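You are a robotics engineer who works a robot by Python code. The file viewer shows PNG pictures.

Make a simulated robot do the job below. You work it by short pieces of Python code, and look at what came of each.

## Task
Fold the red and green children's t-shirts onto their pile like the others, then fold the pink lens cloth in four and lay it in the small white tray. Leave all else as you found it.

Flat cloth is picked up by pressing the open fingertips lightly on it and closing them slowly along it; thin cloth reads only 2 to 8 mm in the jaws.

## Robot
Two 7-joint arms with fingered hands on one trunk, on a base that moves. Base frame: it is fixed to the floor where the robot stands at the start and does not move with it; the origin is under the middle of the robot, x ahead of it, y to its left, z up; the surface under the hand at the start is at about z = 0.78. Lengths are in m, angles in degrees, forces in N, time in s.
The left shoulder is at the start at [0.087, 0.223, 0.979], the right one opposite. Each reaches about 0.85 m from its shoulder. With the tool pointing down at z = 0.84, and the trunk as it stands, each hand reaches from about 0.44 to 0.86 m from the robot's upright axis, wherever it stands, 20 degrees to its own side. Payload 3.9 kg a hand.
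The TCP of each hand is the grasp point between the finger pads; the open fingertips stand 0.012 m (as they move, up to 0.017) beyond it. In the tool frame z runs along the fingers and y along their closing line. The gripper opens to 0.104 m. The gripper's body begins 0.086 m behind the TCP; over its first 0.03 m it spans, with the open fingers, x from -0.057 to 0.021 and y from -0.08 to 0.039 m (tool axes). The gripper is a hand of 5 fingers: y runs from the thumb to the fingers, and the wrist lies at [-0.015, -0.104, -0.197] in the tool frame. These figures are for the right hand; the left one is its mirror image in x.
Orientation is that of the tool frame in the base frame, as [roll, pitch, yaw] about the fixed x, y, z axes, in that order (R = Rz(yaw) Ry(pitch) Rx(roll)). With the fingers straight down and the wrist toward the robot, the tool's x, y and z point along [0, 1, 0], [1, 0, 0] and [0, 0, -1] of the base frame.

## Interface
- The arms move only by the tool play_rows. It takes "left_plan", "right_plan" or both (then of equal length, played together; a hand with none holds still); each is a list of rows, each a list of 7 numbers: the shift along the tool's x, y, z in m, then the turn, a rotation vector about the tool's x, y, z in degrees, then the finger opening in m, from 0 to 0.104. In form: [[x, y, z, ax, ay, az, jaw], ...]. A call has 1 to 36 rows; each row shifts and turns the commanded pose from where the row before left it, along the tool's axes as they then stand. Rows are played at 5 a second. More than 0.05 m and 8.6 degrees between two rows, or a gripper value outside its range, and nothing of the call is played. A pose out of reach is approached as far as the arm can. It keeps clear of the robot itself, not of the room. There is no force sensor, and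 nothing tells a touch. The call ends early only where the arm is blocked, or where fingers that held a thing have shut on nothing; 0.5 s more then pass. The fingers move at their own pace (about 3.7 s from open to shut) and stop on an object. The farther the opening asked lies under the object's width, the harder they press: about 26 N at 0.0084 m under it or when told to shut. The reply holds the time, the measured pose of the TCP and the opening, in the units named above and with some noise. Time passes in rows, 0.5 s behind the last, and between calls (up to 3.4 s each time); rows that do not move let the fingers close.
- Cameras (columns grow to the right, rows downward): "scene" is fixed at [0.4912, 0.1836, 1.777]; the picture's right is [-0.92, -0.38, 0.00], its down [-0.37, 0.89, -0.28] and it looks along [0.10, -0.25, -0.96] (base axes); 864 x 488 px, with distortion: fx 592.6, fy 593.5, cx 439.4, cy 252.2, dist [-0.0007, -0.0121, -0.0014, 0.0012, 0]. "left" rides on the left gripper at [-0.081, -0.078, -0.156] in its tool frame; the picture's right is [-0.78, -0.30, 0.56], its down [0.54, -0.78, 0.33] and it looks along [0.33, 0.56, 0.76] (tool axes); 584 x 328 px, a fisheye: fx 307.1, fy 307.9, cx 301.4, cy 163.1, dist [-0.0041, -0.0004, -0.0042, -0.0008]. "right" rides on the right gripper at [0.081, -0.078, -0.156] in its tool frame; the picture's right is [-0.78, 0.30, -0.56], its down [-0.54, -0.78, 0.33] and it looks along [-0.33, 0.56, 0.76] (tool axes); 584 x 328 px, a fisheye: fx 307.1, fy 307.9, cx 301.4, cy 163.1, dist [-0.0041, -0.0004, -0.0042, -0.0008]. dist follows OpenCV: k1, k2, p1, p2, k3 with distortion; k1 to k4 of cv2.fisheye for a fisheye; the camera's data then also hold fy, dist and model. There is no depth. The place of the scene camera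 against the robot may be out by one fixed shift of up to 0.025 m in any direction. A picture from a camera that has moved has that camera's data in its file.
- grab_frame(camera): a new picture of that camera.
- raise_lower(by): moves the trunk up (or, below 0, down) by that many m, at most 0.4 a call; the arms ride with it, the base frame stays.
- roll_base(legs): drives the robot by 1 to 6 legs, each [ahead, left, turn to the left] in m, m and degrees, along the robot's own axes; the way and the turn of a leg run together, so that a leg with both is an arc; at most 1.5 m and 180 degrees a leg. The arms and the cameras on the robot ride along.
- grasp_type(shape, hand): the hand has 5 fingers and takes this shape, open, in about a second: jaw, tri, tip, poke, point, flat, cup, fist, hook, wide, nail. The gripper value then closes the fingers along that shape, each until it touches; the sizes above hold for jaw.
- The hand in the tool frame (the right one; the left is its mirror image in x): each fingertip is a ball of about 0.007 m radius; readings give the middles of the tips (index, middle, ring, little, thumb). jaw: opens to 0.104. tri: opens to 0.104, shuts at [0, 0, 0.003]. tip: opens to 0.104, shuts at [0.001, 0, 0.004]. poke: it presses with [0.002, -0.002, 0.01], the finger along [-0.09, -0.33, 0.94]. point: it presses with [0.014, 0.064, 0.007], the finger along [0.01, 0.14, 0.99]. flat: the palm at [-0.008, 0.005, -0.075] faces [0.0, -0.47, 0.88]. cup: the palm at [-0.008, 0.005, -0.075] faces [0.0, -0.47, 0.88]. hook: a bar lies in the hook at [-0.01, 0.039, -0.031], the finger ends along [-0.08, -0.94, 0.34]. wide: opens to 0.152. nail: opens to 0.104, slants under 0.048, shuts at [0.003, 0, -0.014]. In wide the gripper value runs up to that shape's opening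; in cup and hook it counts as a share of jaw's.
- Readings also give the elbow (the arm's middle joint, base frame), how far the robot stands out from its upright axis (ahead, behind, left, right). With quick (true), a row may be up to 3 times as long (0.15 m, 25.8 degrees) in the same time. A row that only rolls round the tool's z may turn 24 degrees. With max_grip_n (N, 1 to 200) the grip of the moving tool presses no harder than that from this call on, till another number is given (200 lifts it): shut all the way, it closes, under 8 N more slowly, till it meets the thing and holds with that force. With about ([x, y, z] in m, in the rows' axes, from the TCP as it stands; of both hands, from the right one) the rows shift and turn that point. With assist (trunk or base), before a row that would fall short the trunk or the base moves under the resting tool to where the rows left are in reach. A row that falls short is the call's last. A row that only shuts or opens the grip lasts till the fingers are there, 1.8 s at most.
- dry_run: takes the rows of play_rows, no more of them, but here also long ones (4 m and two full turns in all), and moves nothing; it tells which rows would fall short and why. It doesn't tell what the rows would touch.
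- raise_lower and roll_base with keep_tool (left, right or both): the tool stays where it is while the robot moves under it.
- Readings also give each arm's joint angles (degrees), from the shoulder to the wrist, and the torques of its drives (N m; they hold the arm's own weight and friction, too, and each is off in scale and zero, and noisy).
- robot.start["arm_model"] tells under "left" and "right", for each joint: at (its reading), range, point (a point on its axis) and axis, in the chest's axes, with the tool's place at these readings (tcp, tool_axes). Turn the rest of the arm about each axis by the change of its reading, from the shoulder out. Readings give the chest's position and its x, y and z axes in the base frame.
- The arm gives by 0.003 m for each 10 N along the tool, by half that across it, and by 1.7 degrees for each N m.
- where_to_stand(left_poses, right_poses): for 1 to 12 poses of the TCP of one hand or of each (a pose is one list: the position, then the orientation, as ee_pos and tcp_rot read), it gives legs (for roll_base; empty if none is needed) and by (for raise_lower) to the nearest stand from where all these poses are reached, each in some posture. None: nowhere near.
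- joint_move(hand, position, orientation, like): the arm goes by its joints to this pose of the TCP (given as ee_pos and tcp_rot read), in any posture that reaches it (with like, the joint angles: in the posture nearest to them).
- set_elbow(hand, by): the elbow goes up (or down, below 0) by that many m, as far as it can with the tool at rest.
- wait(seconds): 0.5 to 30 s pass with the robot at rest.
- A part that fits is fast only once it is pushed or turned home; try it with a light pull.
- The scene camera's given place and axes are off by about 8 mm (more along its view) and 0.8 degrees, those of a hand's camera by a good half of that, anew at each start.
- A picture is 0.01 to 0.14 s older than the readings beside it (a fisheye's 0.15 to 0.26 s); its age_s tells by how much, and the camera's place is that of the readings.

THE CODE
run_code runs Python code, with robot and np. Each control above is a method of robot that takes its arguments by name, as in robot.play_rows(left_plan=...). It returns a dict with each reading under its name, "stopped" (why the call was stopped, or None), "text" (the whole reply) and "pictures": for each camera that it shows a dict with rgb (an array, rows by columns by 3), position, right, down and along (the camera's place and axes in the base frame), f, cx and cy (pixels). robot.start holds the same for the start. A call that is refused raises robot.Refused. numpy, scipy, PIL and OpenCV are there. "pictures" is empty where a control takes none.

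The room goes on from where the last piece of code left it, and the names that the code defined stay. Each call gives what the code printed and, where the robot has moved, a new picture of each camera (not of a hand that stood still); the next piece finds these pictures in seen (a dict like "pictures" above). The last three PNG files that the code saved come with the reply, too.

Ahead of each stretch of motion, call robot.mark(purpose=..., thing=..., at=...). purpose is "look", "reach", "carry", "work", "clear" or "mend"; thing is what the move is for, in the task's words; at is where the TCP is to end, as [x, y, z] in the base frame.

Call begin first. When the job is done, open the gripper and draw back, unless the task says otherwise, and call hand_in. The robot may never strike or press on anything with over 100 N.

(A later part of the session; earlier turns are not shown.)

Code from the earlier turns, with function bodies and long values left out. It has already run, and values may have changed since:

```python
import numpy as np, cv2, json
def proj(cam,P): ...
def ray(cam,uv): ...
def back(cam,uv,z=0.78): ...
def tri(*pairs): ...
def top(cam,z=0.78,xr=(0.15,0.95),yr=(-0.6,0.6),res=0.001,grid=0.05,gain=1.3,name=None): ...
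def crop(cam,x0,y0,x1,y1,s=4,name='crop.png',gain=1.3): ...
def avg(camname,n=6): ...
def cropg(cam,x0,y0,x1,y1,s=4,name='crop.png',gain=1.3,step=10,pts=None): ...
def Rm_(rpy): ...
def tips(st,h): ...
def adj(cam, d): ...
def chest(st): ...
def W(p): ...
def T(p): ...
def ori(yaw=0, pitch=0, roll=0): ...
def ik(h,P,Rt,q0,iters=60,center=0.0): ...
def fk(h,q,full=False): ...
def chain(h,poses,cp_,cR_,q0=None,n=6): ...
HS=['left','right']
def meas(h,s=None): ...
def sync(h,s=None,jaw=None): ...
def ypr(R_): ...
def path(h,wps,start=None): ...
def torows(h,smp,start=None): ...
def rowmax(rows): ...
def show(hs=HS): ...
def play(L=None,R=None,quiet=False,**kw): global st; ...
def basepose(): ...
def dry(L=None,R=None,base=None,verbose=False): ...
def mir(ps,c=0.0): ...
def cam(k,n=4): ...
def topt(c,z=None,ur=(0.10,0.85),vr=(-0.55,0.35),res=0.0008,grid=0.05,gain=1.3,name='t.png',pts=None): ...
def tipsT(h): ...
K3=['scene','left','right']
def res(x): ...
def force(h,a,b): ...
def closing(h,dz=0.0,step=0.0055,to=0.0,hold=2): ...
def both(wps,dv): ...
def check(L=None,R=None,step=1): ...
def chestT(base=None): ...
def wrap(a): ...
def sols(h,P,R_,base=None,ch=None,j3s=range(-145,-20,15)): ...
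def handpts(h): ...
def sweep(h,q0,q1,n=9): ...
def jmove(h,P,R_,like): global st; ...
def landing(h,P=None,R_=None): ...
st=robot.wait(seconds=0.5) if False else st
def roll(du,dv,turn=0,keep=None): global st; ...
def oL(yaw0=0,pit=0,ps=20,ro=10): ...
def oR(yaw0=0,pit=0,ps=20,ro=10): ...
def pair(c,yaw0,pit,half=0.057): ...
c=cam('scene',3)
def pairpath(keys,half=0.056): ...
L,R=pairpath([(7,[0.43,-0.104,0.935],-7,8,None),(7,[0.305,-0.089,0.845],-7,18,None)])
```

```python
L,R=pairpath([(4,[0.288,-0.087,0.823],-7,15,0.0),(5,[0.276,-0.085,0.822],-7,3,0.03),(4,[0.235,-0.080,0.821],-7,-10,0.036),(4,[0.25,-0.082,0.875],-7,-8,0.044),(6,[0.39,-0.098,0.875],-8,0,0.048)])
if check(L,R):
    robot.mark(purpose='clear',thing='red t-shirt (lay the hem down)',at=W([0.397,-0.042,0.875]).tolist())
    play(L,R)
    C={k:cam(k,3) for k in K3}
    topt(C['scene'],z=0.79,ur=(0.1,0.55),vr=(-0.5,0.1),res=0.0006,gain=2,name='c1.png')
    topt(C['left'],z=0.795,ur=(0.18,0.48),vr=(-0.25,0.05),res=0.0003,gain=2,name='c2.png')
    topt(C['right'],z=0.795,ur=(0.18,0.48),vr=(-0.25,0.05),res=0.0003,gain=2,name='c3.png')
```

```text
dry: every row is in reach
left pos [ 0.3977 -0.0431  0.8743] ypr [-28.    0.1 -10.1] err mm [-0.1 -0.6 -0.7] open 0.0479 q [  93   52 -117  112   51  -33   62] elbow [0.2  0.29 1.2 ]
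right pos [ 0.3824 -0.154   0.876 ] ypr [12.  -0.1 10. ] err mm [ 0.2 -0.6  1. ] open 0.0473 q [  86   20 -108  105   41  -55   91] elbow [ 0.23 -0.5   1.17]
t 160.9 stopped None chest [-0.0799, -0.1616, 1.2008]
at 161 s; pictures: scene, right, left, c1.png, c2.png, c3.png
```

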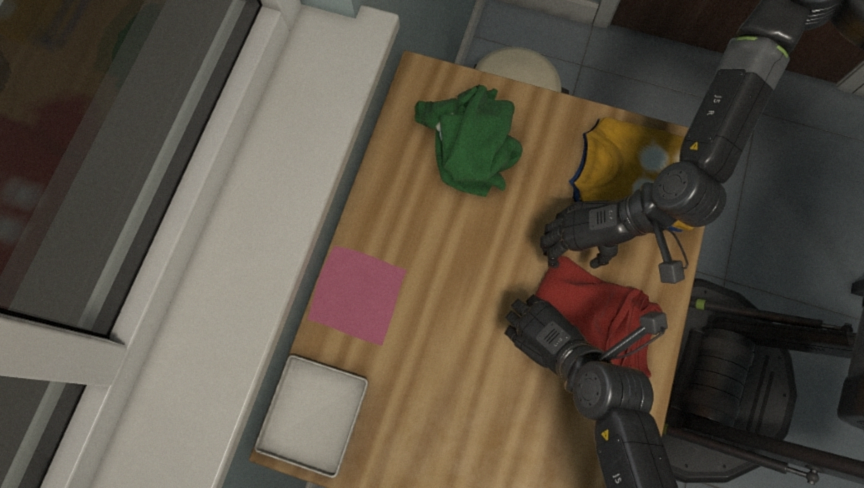

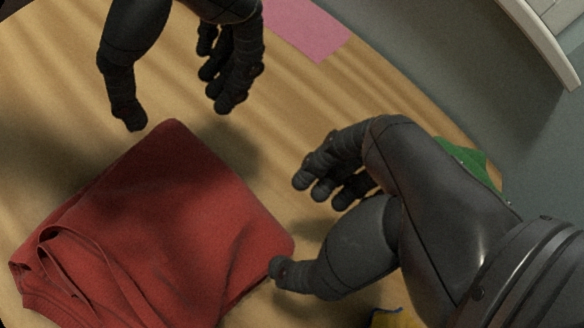

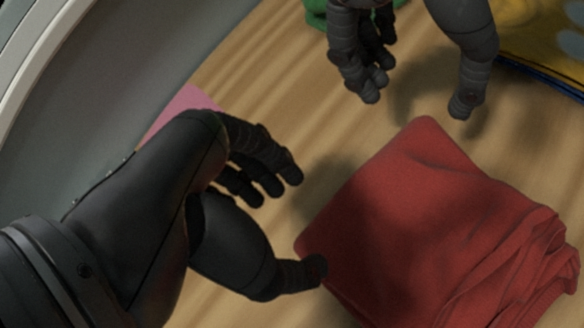

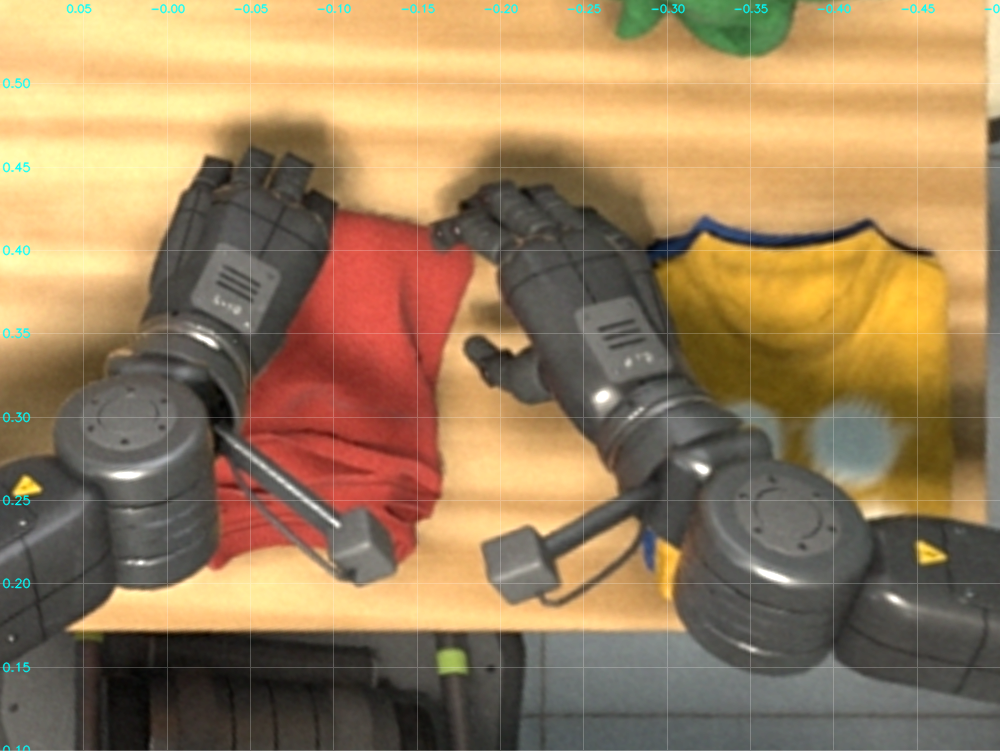

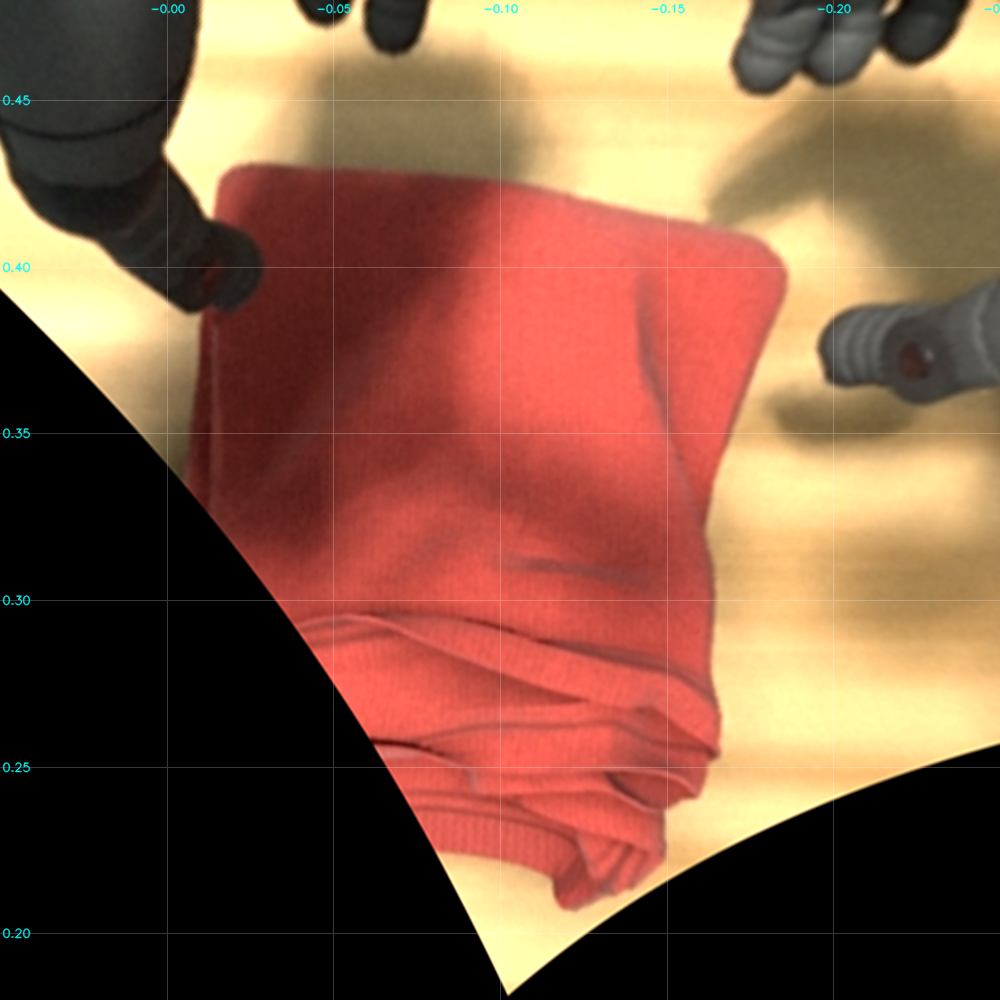

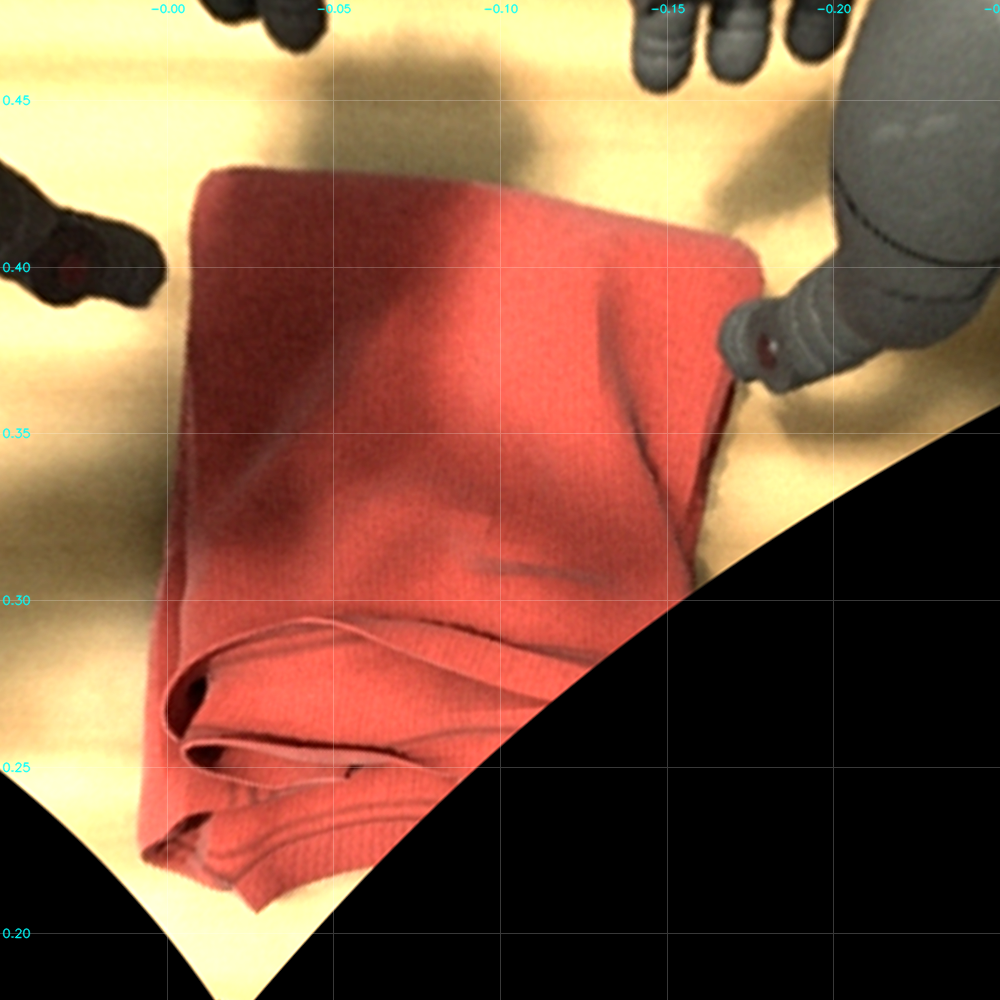

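```python
robot.mark(purpose='reach',thing='red t-shirt (fold edge)',at=W([0.411,-0.041,0.793]).tolist())
L=path('left',[(4,[0.412,-0.040,0.82],oL(-6,-6),0.048),(4,[0.412,-0.040,0.7925],None,None),(9,None,None,0.0),(2,None,None,0.0)])
R=path('right',[(4,[0.395,-0.149,0.82],oR(-10,-6),0.048),(4,[0.395,-0.149,0.7925],None,None),(9,None,None,0.0),(2,None,None,0.0)])
if check(L,R):
    play(L,R,max_grip_n=18)
    for h in HS: print(st[h+'_fingertips'])
    C={k:cam(k,2) for k in K3}
    cropg(C['right'],100,60,420,328,3,'c1.png',2.0);cropg(C['left'],180,60,500,328,3,'c2.png',2.2)
```

```text
dry: every row is in reach
left pos [ 0.4133 -0.0415  0.7956] ypr [-26.2  -5.7 -10.1] err mm [ 1.3 -1.5  3.1] open 0.0121 q [  86   44 -120   98   56  -28   58] elbow [0.23 0.26 1.17]
right pos [ 0.3957 -0.1497  0.7953] ypr [10.2 -5.7 10.4] err mm [ 0.7 -0.7  2.8] open 0.0134 q [  79   15 -111   90   44  -48   86] elbow [ 0.23 -0.48  1.12]
t 165.7 stopped None chest [-0.0806, -0.1619, 1.2009]
[[-0.0059, 0.0147, 0.0046], [0.0115, 0.013, 0.0039], [0.0278, 0.0091, 0.0014], [0.0429, 0.0101, -0.0123], [-0.0016, -0.0073, 0.0008]]
[[0.0059, 0.014, 0.0039], [-0.0117, 0.0133, 0.0031], [-0.0281, 0.0103, 0.0014], [-0.043, 0.0111, -0.0115], [0.002, -0.0061, 0.0]]
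at 166 s; pictures: scene, right, left, c1.png, c2.png
```

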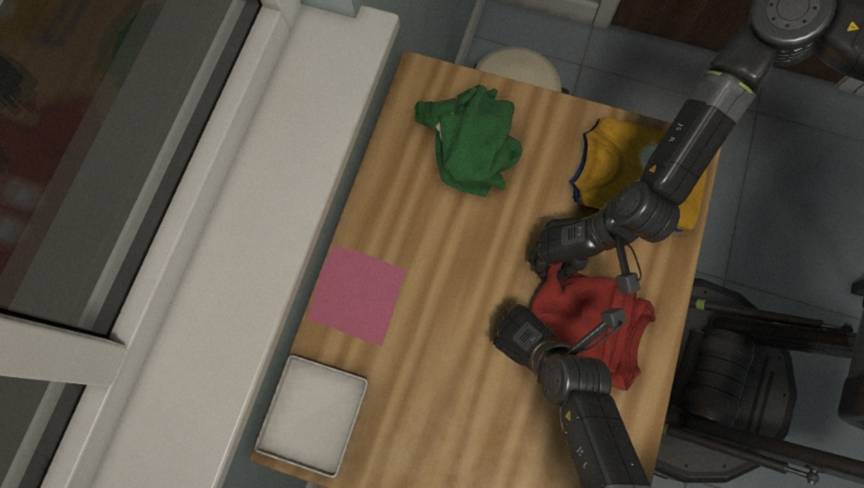

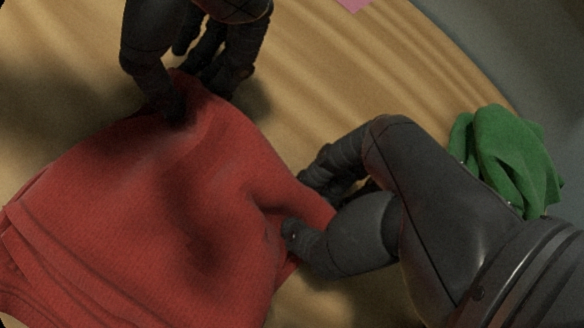

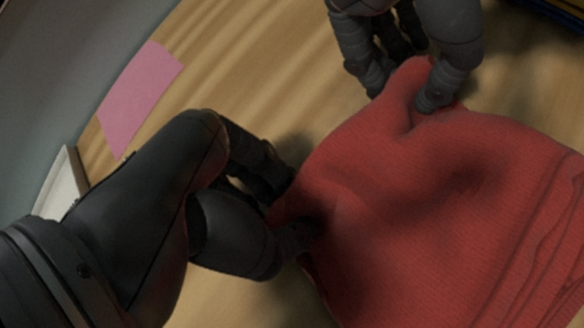

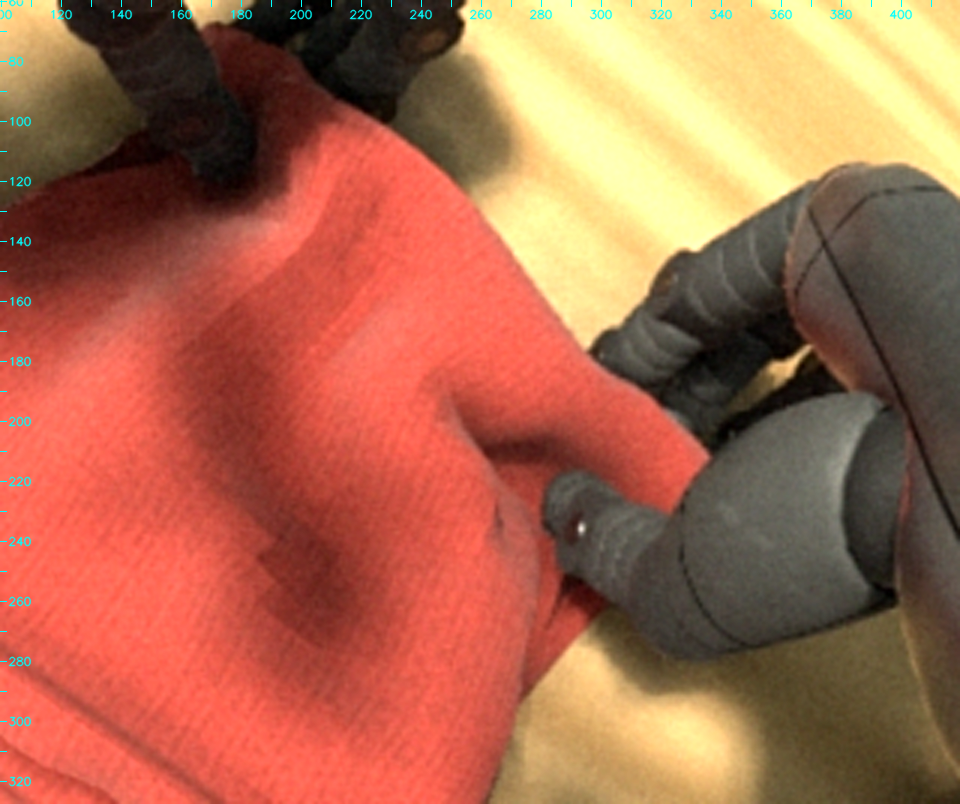

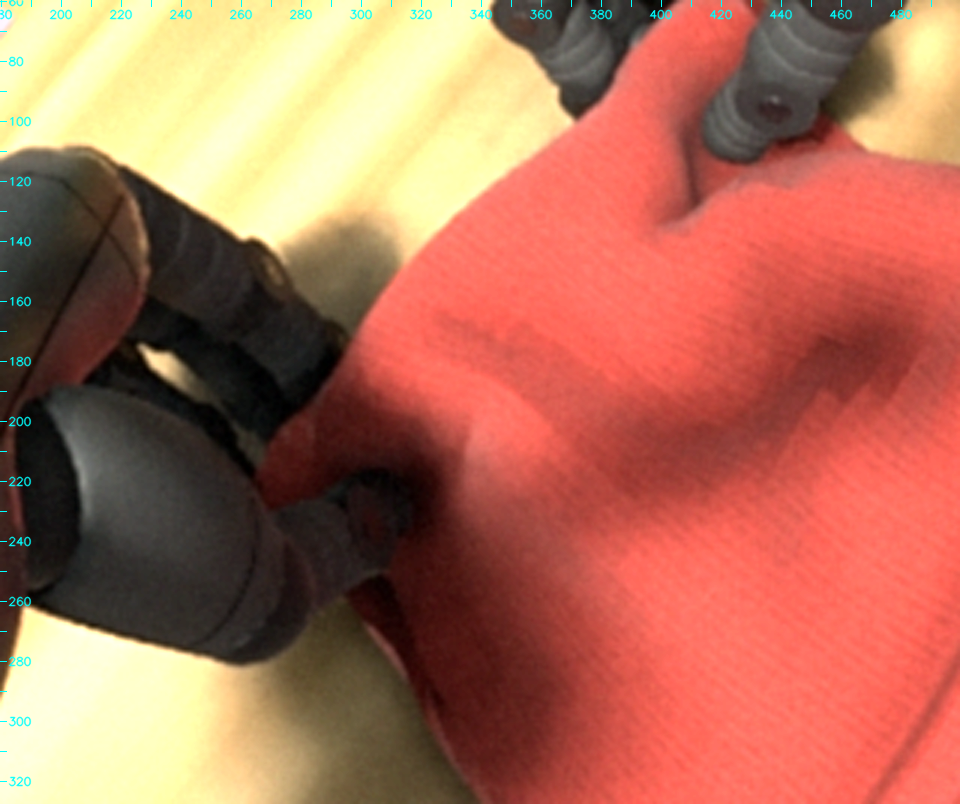

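```python
L,R=pairpath([(3,[0.398,-0.095,0.835],-8,-4,None),(6,[0.36,-0.105,1.0],-5,0,None),(9,[0.462,-0.378,1.01],0,0,None)],half=0.055)
if check(L,R):
    robot.mark(purpose='carry',thing='red t-shirt',at=W([0.462,-0.323,1.01]).tolist())
    play(L,R)
    C={k:cam(k,3) for k in K3}
    cropg(C['scene'],440,60,740,260,4,'c1.png',1.7)
```

```text
dry: every row is in reach
left pos [ 0.4611 -0.3234  1.0097] ypr [-20.1  -0.1 -10.1] err mm [-0.9 -0.4 -0.3] open 0.0038 q [ 102    5 -105   79   72  -53   73] elbow [0.29 0.04 1.26]
right pos [ 0.4623 -0.4341  1.0107] ypr [19.9 -0.  10. ] err mm [ 0.3 -1.1  0.7] open 0.0082 q [ 101   54 -103   90   97  -46   13] elbow [ 0.11 -0.65  1.23]
t 170.7 stopped None chest [-0.079, -0.1648, 1.2003]
at 171 s; pictures: scene, right, left, c1.png
```

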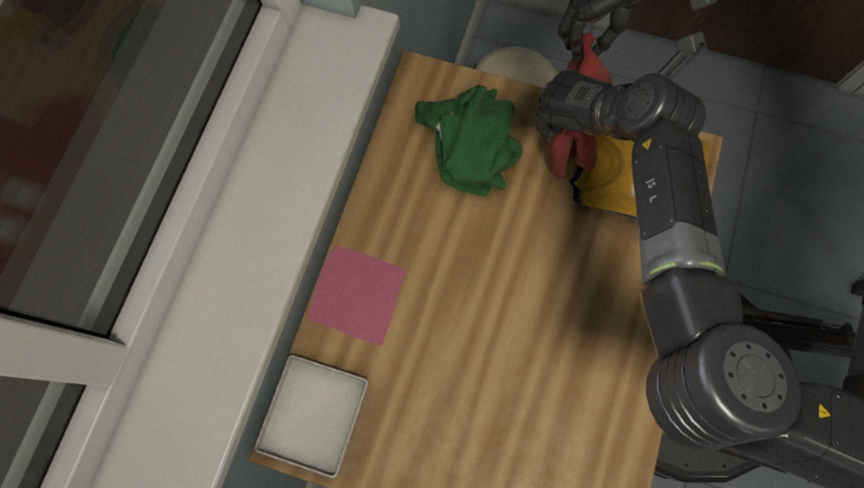

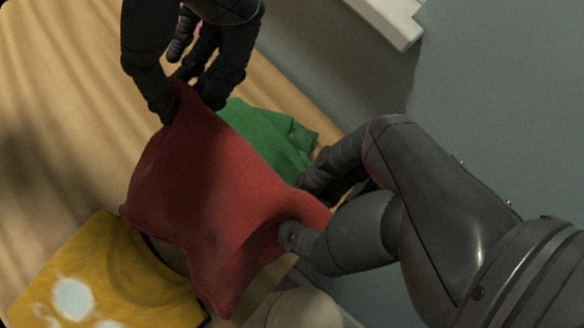

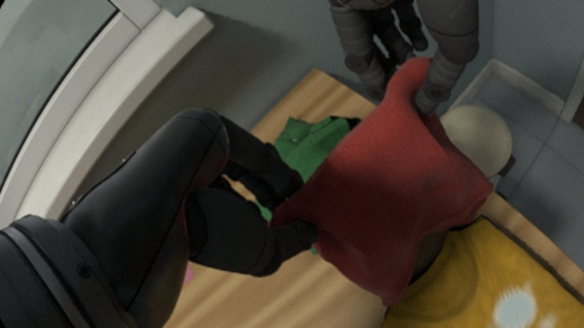

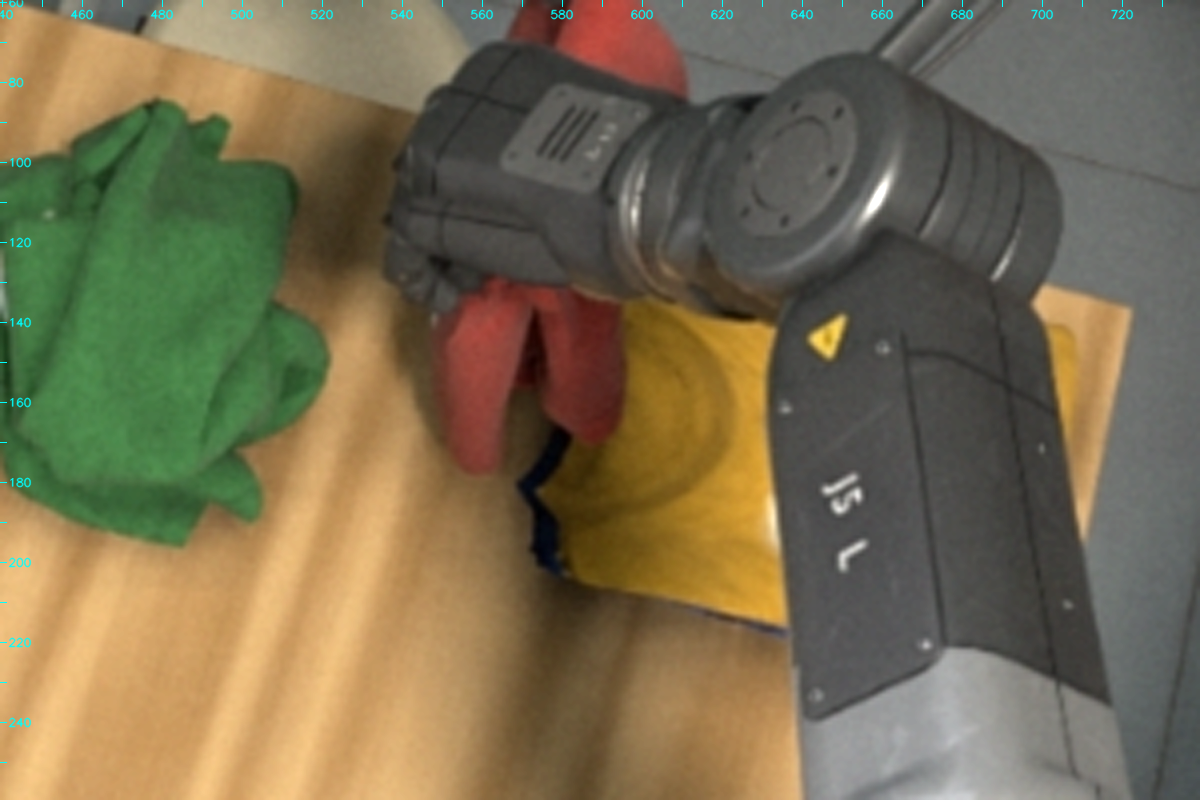

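```python
def tr(*p):
    q,e=tri(*p); print(np.round(T(q),4),[a.tolist() for a in e]); return T(q)
sc=C['scene']
tr((sc,(588,170)),(C['left'],(390,305)),(C['right'],(120,212)))
tr((C['left'],(494,188)),(C['right'],(226,319)))
tr((sc,(647,191)),(C['right'],(74,299)))
tr((sc,(654,158.5)),(C['left'],(515,307)))
print(np.round(T(back(sc,[(580,204),(692,231),(710,141),(603,118),(574,183),(586,133)],0.808)),3))
```

```text
[ 0.3991 -0.3132  0.8702] [[1.6, 0.5], [-2.6, 0.5], [2.3, 1.1]]
[ 0.3962 -0.455   0.9077] [[-1.0, -0.9], [-0.9, 0.9]]
[ 0.2883 -0.3331  0.8143] [[-0.5, -0.1], [-0.5, 0.4]]
[ 0.2873 -0.4061  0.7983] [[-1.3, -0.3], [1.3, 1.3]]
[[ 0.392 -0.278  0.808]
 [ 0.197 -0.287  0.808]
 [ 0.198 -0.465  0.808]
 [ 0.392 -0.452  0.808]
 [ 0.412 -0.313  0.808]
 [ 0.415 -0.414  0.808]]
at 171 s; pictures: none, as the robot has not moved
```

```python
L,R=pairpath([(5,[0.46,-0.371,0.99],0,33,None),(5,[0.375,-0.369,0.935],0,30,None),(5,[0.275,-0.369,0.865],0,15,None)],half=0.055)
if check(L,R):
    robot.mark(purpose='carry',thing='red t-shirt',at=W([0.225,-0.314,0.83]).tolist())
    play(L,R)
    C={k:cam(k,3) for k in K3}
    topt(C['scene'],z=0.82,ur=(0.1,0.55),vr=(-0.55,-0.15),res=0.0005,gain=2,name='c1.png')
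```

```text
dry: every row is in reach
left pos [ 0.2743 -0.3147  0.8651] ypr [-20.1  15.  -10.2] err mm [-0.7 -0.7  0.1] open 0.0038 q [  79    3 -115  113   14  -82  119] elbow [0.28 0.03 1.12]
right pos [ 0.2754 -0.4251  0.8664] ypr [20.1 14.9 10.2] err mm [ 0.4 -1.1  1.4] open 0.0077 q [ 46  81 -81 128  17 -22  67] elbow [-0.05 -0.71  1.15]
t 175.3 stopped None chest [-0.081, -0.1654, 1.2008]
at 175 s; pictures: scene, right, left, c1.png
```

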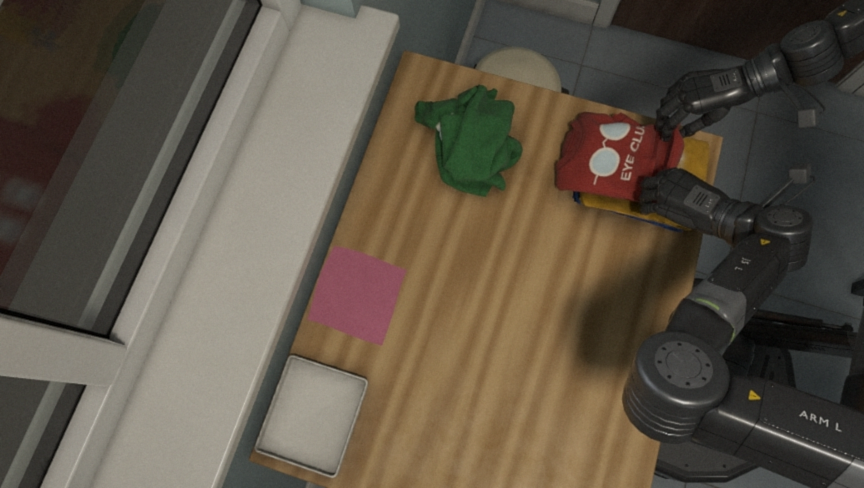

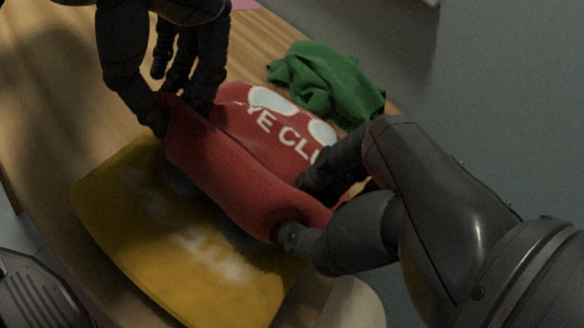

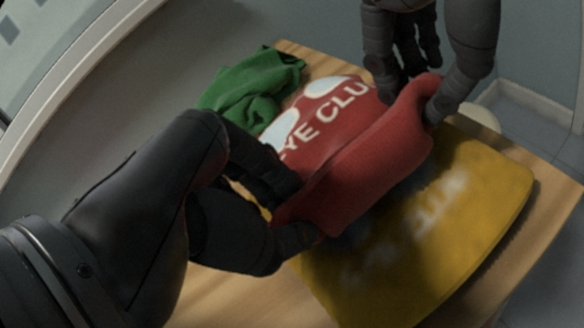

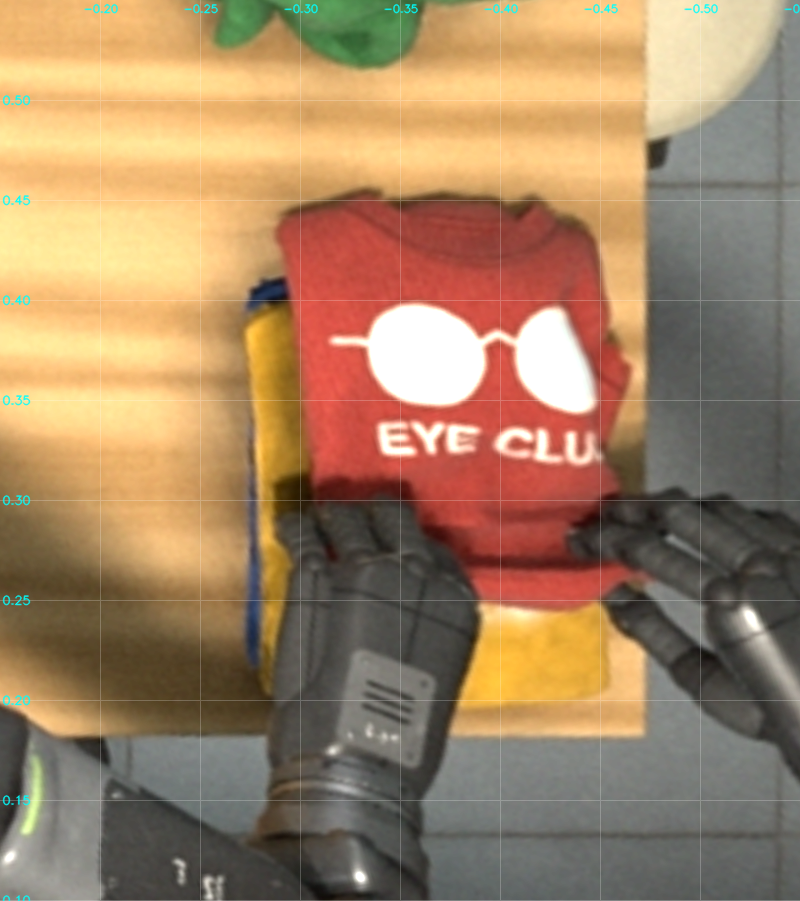

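```python
L,R=pairpath([(6,[0.220,-0.365,0.834],0,10,0.0)],half=0.056)
if check(L,R):
    play(L,R)
    C={k:cam(k,2) for k in K3}
    topt(C['scene'],z=0.825,ur=(0.1,0.55),vr=(-0.55,-0.15),res=0.0005,gain=2,name='c1.png')
```

```text
dry: every row is in reach
left pos [ 0.2242 -0.3101  0.8405] ypr [-20.   11.2  -9.9] err mm [ 4.2 -1.1  6.5] open 0.0037 q [  72    1 -115  116   13  -88  118] elbow [0.27 0.03 1.09]
right pos [ 0.2233 -0.4222  0.8403] ypr [20.2 10.8  9.8] err mm [ 3.3 -1.2  6.3] open 0.0073 q [ 39  84 -82 132   7 -23  73] elbow [-0.07 -0.71  1.16]
t 176.9 stopped None chest [-0.081, -0.1644, 1.2005]
at 178 s; pictures: scene, right, left, c1.png
```

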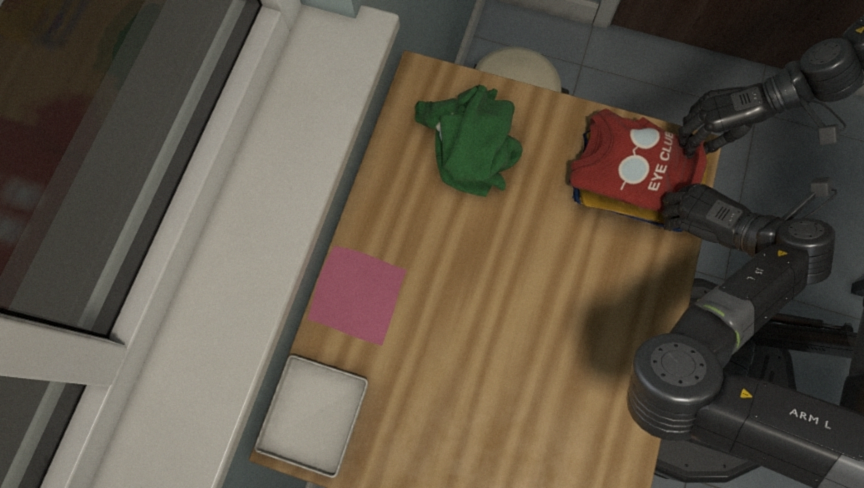

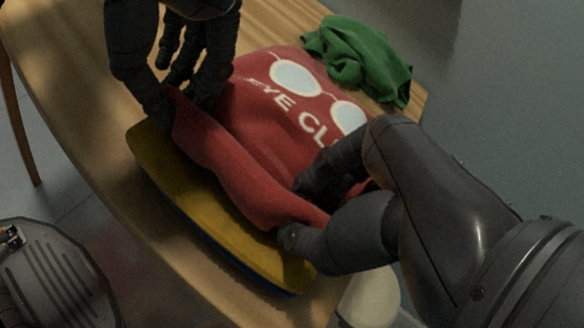

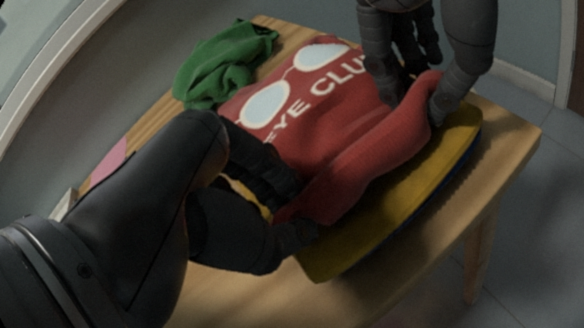

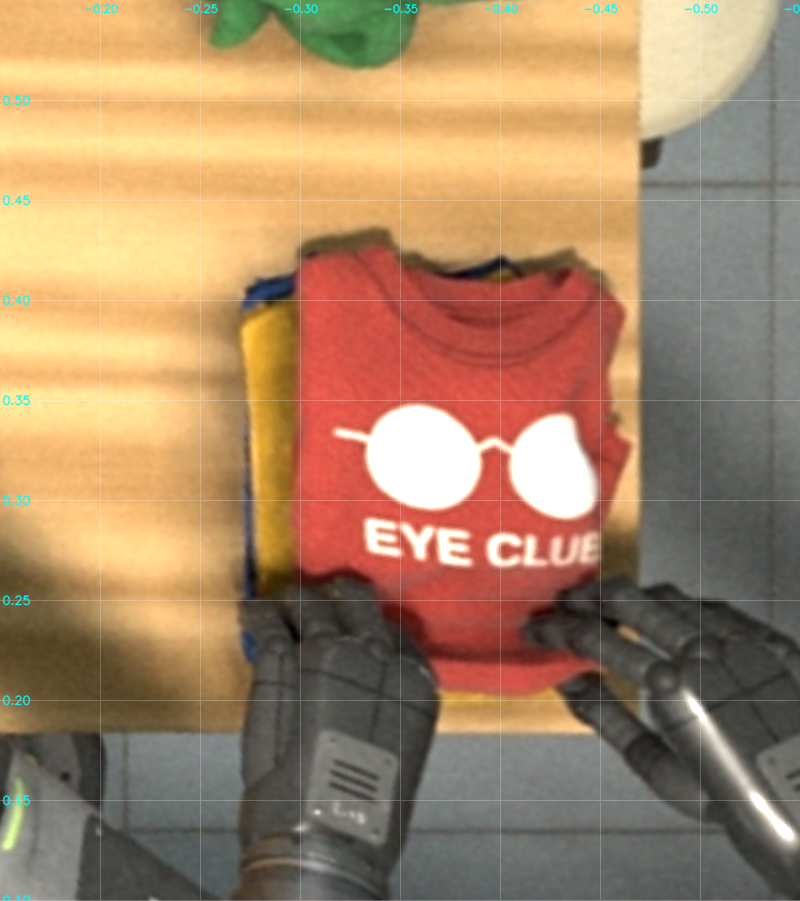

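```python
L,R=pairpath([(2,[0.222,-0.366,0.843],0,10,0.004),(5,[0.208,-0.366,0.849],0,2,0.032),(4,[0.172,-0.366,0.850],0,-8,0.036),(5,[0.20,-0.366,0.92],0,-15,0.044)],half=0.056)
if check(L,R):
    robot.mark(purpose='clear',thing='red t-shirt',at=W([0.20,-0.31,0.92]).tolist())
    play(L,R)
    C={k:cam(k,3) for k in K3}
    topt(C['scene'],z=0.84,ur=(0.1,0.55),vr=(-0.55,-0.15),res=0.0005,gain=2,name='c1.png')
```

```text
dry: every row is in reach
left pos [ 0.1994 -0.3107  0.9195] ypr [-20.  -14.9  -9.9] err mm [-0.6 -0.7 -0.5] open 0.0436 q [ 81   4 -95 115  55 -83 100] elbow [0.29 0.04 1.14]
right pos [ 0.1998 -0.4236  0.9211] ypr [ 20.  -14.7  10.1] err mm [-0.2 -1.6  1.1] open 0.0425 q [ 61  81 -73 136  74 -60  33] elbow [-0.04 -0.71  1.17]
t 181.3 stopped None chest [-0.0808, -0.1654, 1.2002]
at 181 s; pictures: scene, right, left, c1.png
```

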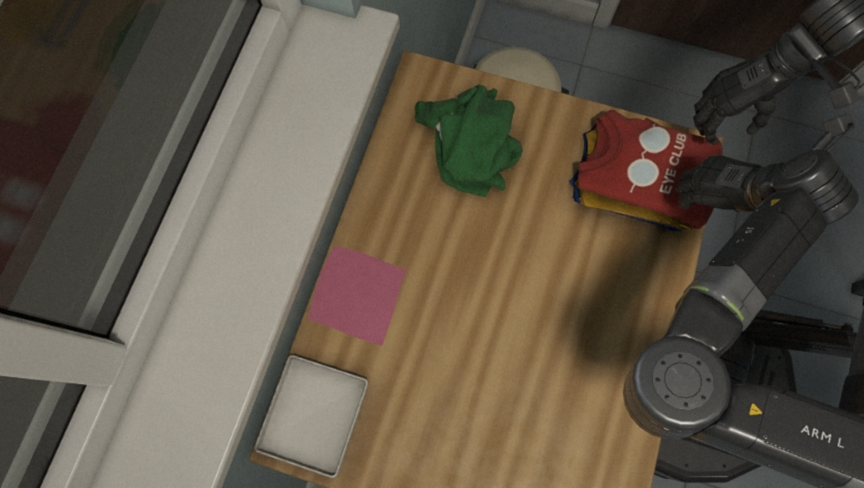

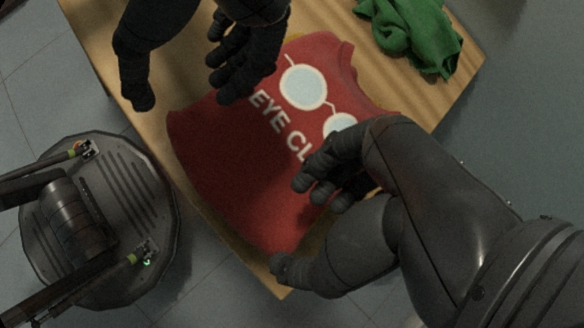

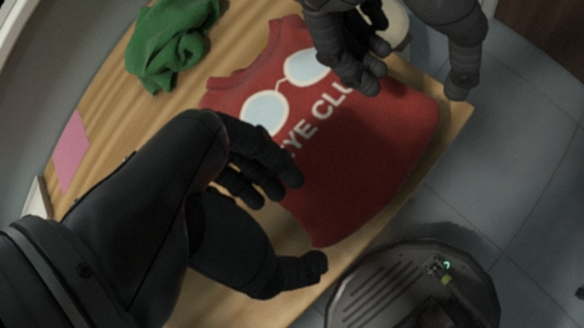

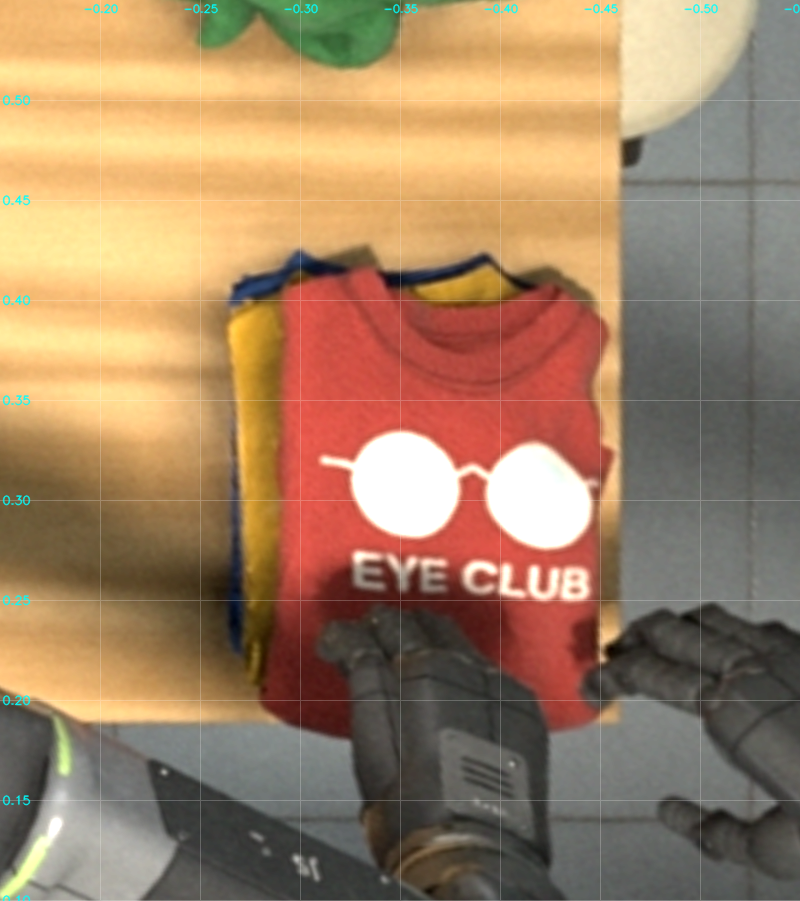

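```python
G0={k:cam(k,8) for k in K3}
tr((G0['scene'],(643,174)),(G0['right'],(304,86)),(G0['left'],(263,112)))
cropg(G0['right'],340,0,480,95,8,'c1.png',2.4);cropg(G0['left'],110,0,235,105,8,'c2.png',2.2)
topt(G0['scene'],z=0.80,ur=(0.48,0.76),vr=(-0.5,-0.21),res=0.00028,gain=2.4,name='c3.png');
```

```text
[ 0.3105 -0.3443  0.8544] [[-0.2, -1.5], [-0.1, 2.2], [-2.6, 2.9]]
at 181 s; pictures: c1.png, c2.png, c3.png
```

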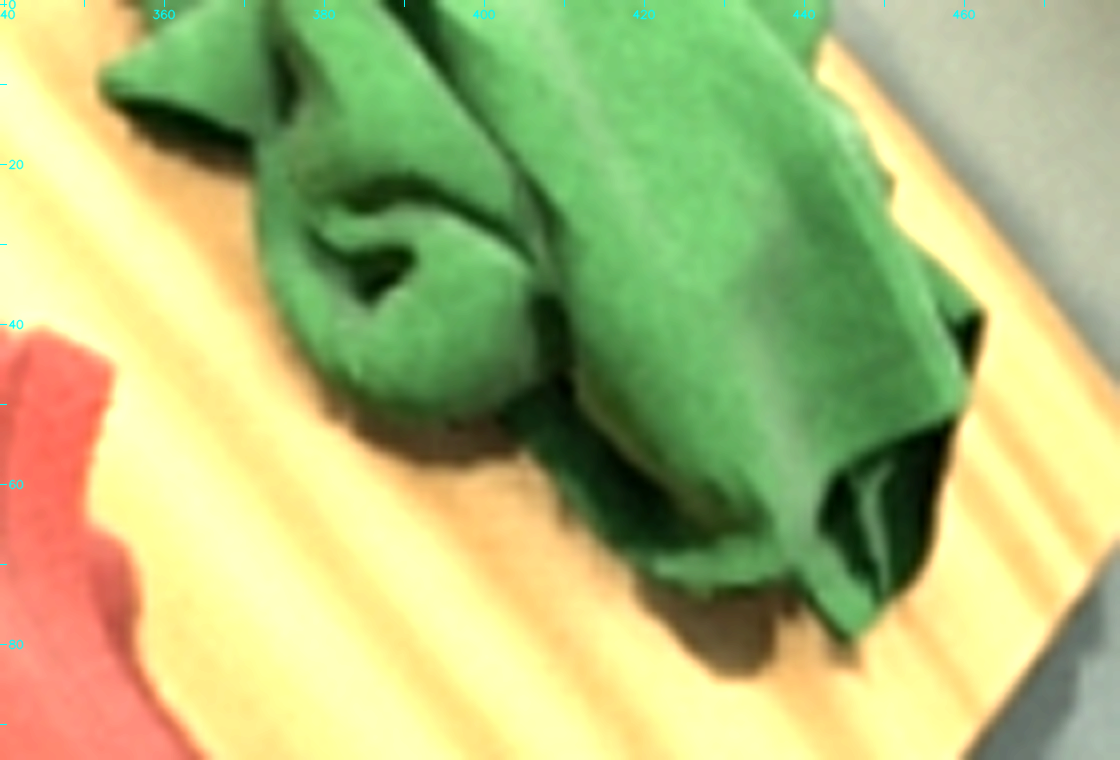

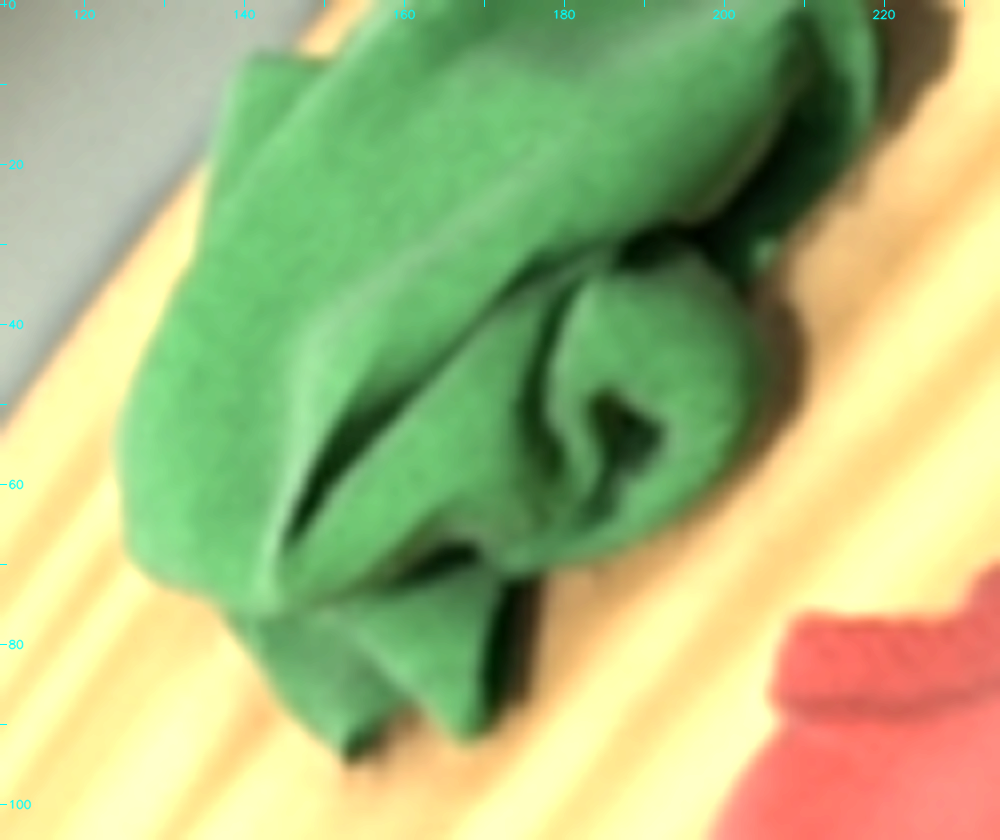

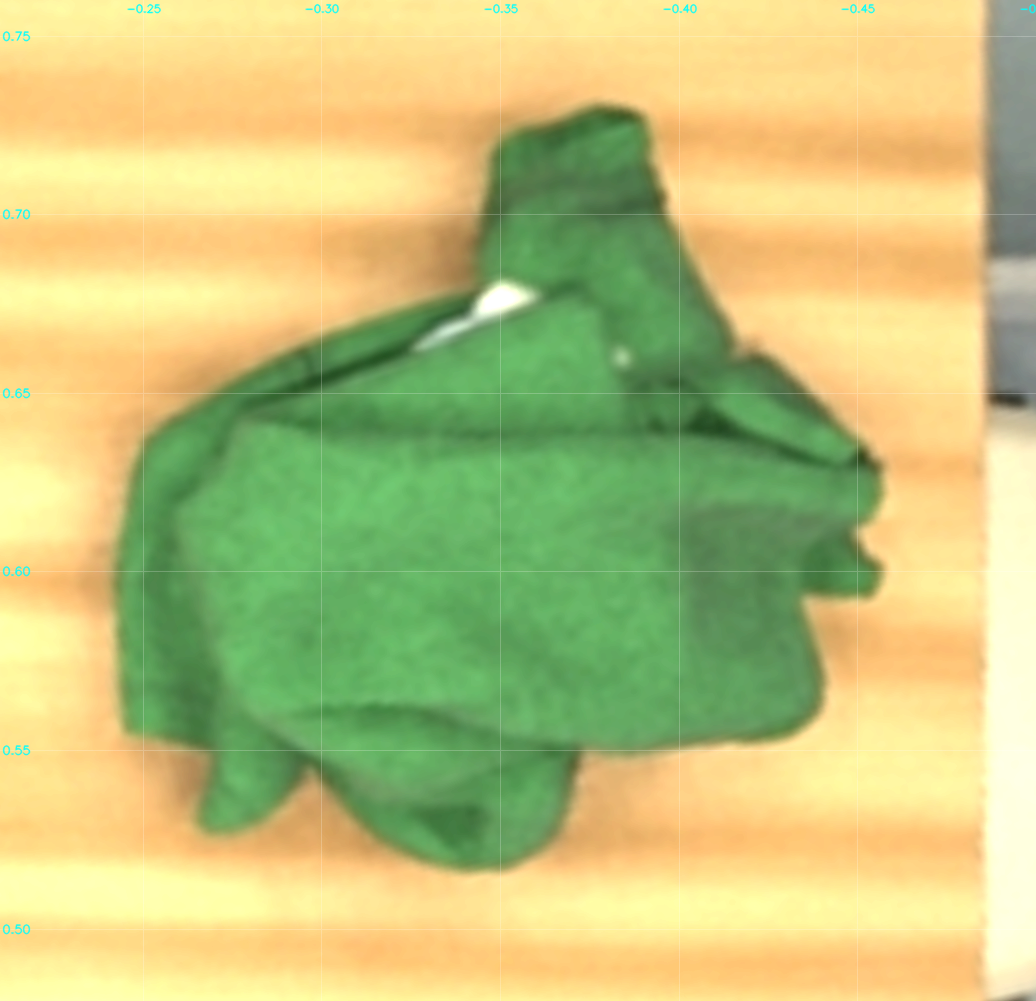

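```python
L=path('left',[(14,[0.47,-0.17,0.93],ori(-50,0),None)])
R=path('right',[(14,[0.54,-0.50,0.92],ori(35,5),None)])
if check(L,R):
    robot.mark(purpose='reach',thing='green t-shirt',at=W([0.54,-0.50,0.92]).tolist())
    play(L,R)
    G1={k:cam(k,8) for k in K3}
    cropg(G1['right'],60,40,340,280,4,'c1.png',2.0);cropg(G1['left'],270,0,520,220,4,'c2.png',2.0)
    topt(G1['scene'],z=0.84,ur=(0.1,0.55),vr=(-0.55,-0.15),res=0.0005,gain=2,name='c3.png')
```

```text
dry: every row is in reach
left pos [ 0.4692 -0.1707  0.929 ] ypr [-49.7   0.2   0. ] err mm [-0.8 -0.7 -1. ] open 0.0436 q [ 86  30 -96  90  72 -46  22] elbow [0.27 0.18 1.17]
right pos [ 0.5409 -0.5011  0.9212] ypr [35.3  5.1  0. ] err mm [ 0.9 -1.1  1.2] open 0.0427 q [ 71  43 -68  59  95 -52 -34] elbow [ 0.15 -0.61  1.12]
t 185.3 stopped None chest [-0.0789, -0.1641, 1.2009]
at 185 s; pictures: scene, right, left, c1.png, c2.png, c3.png
```

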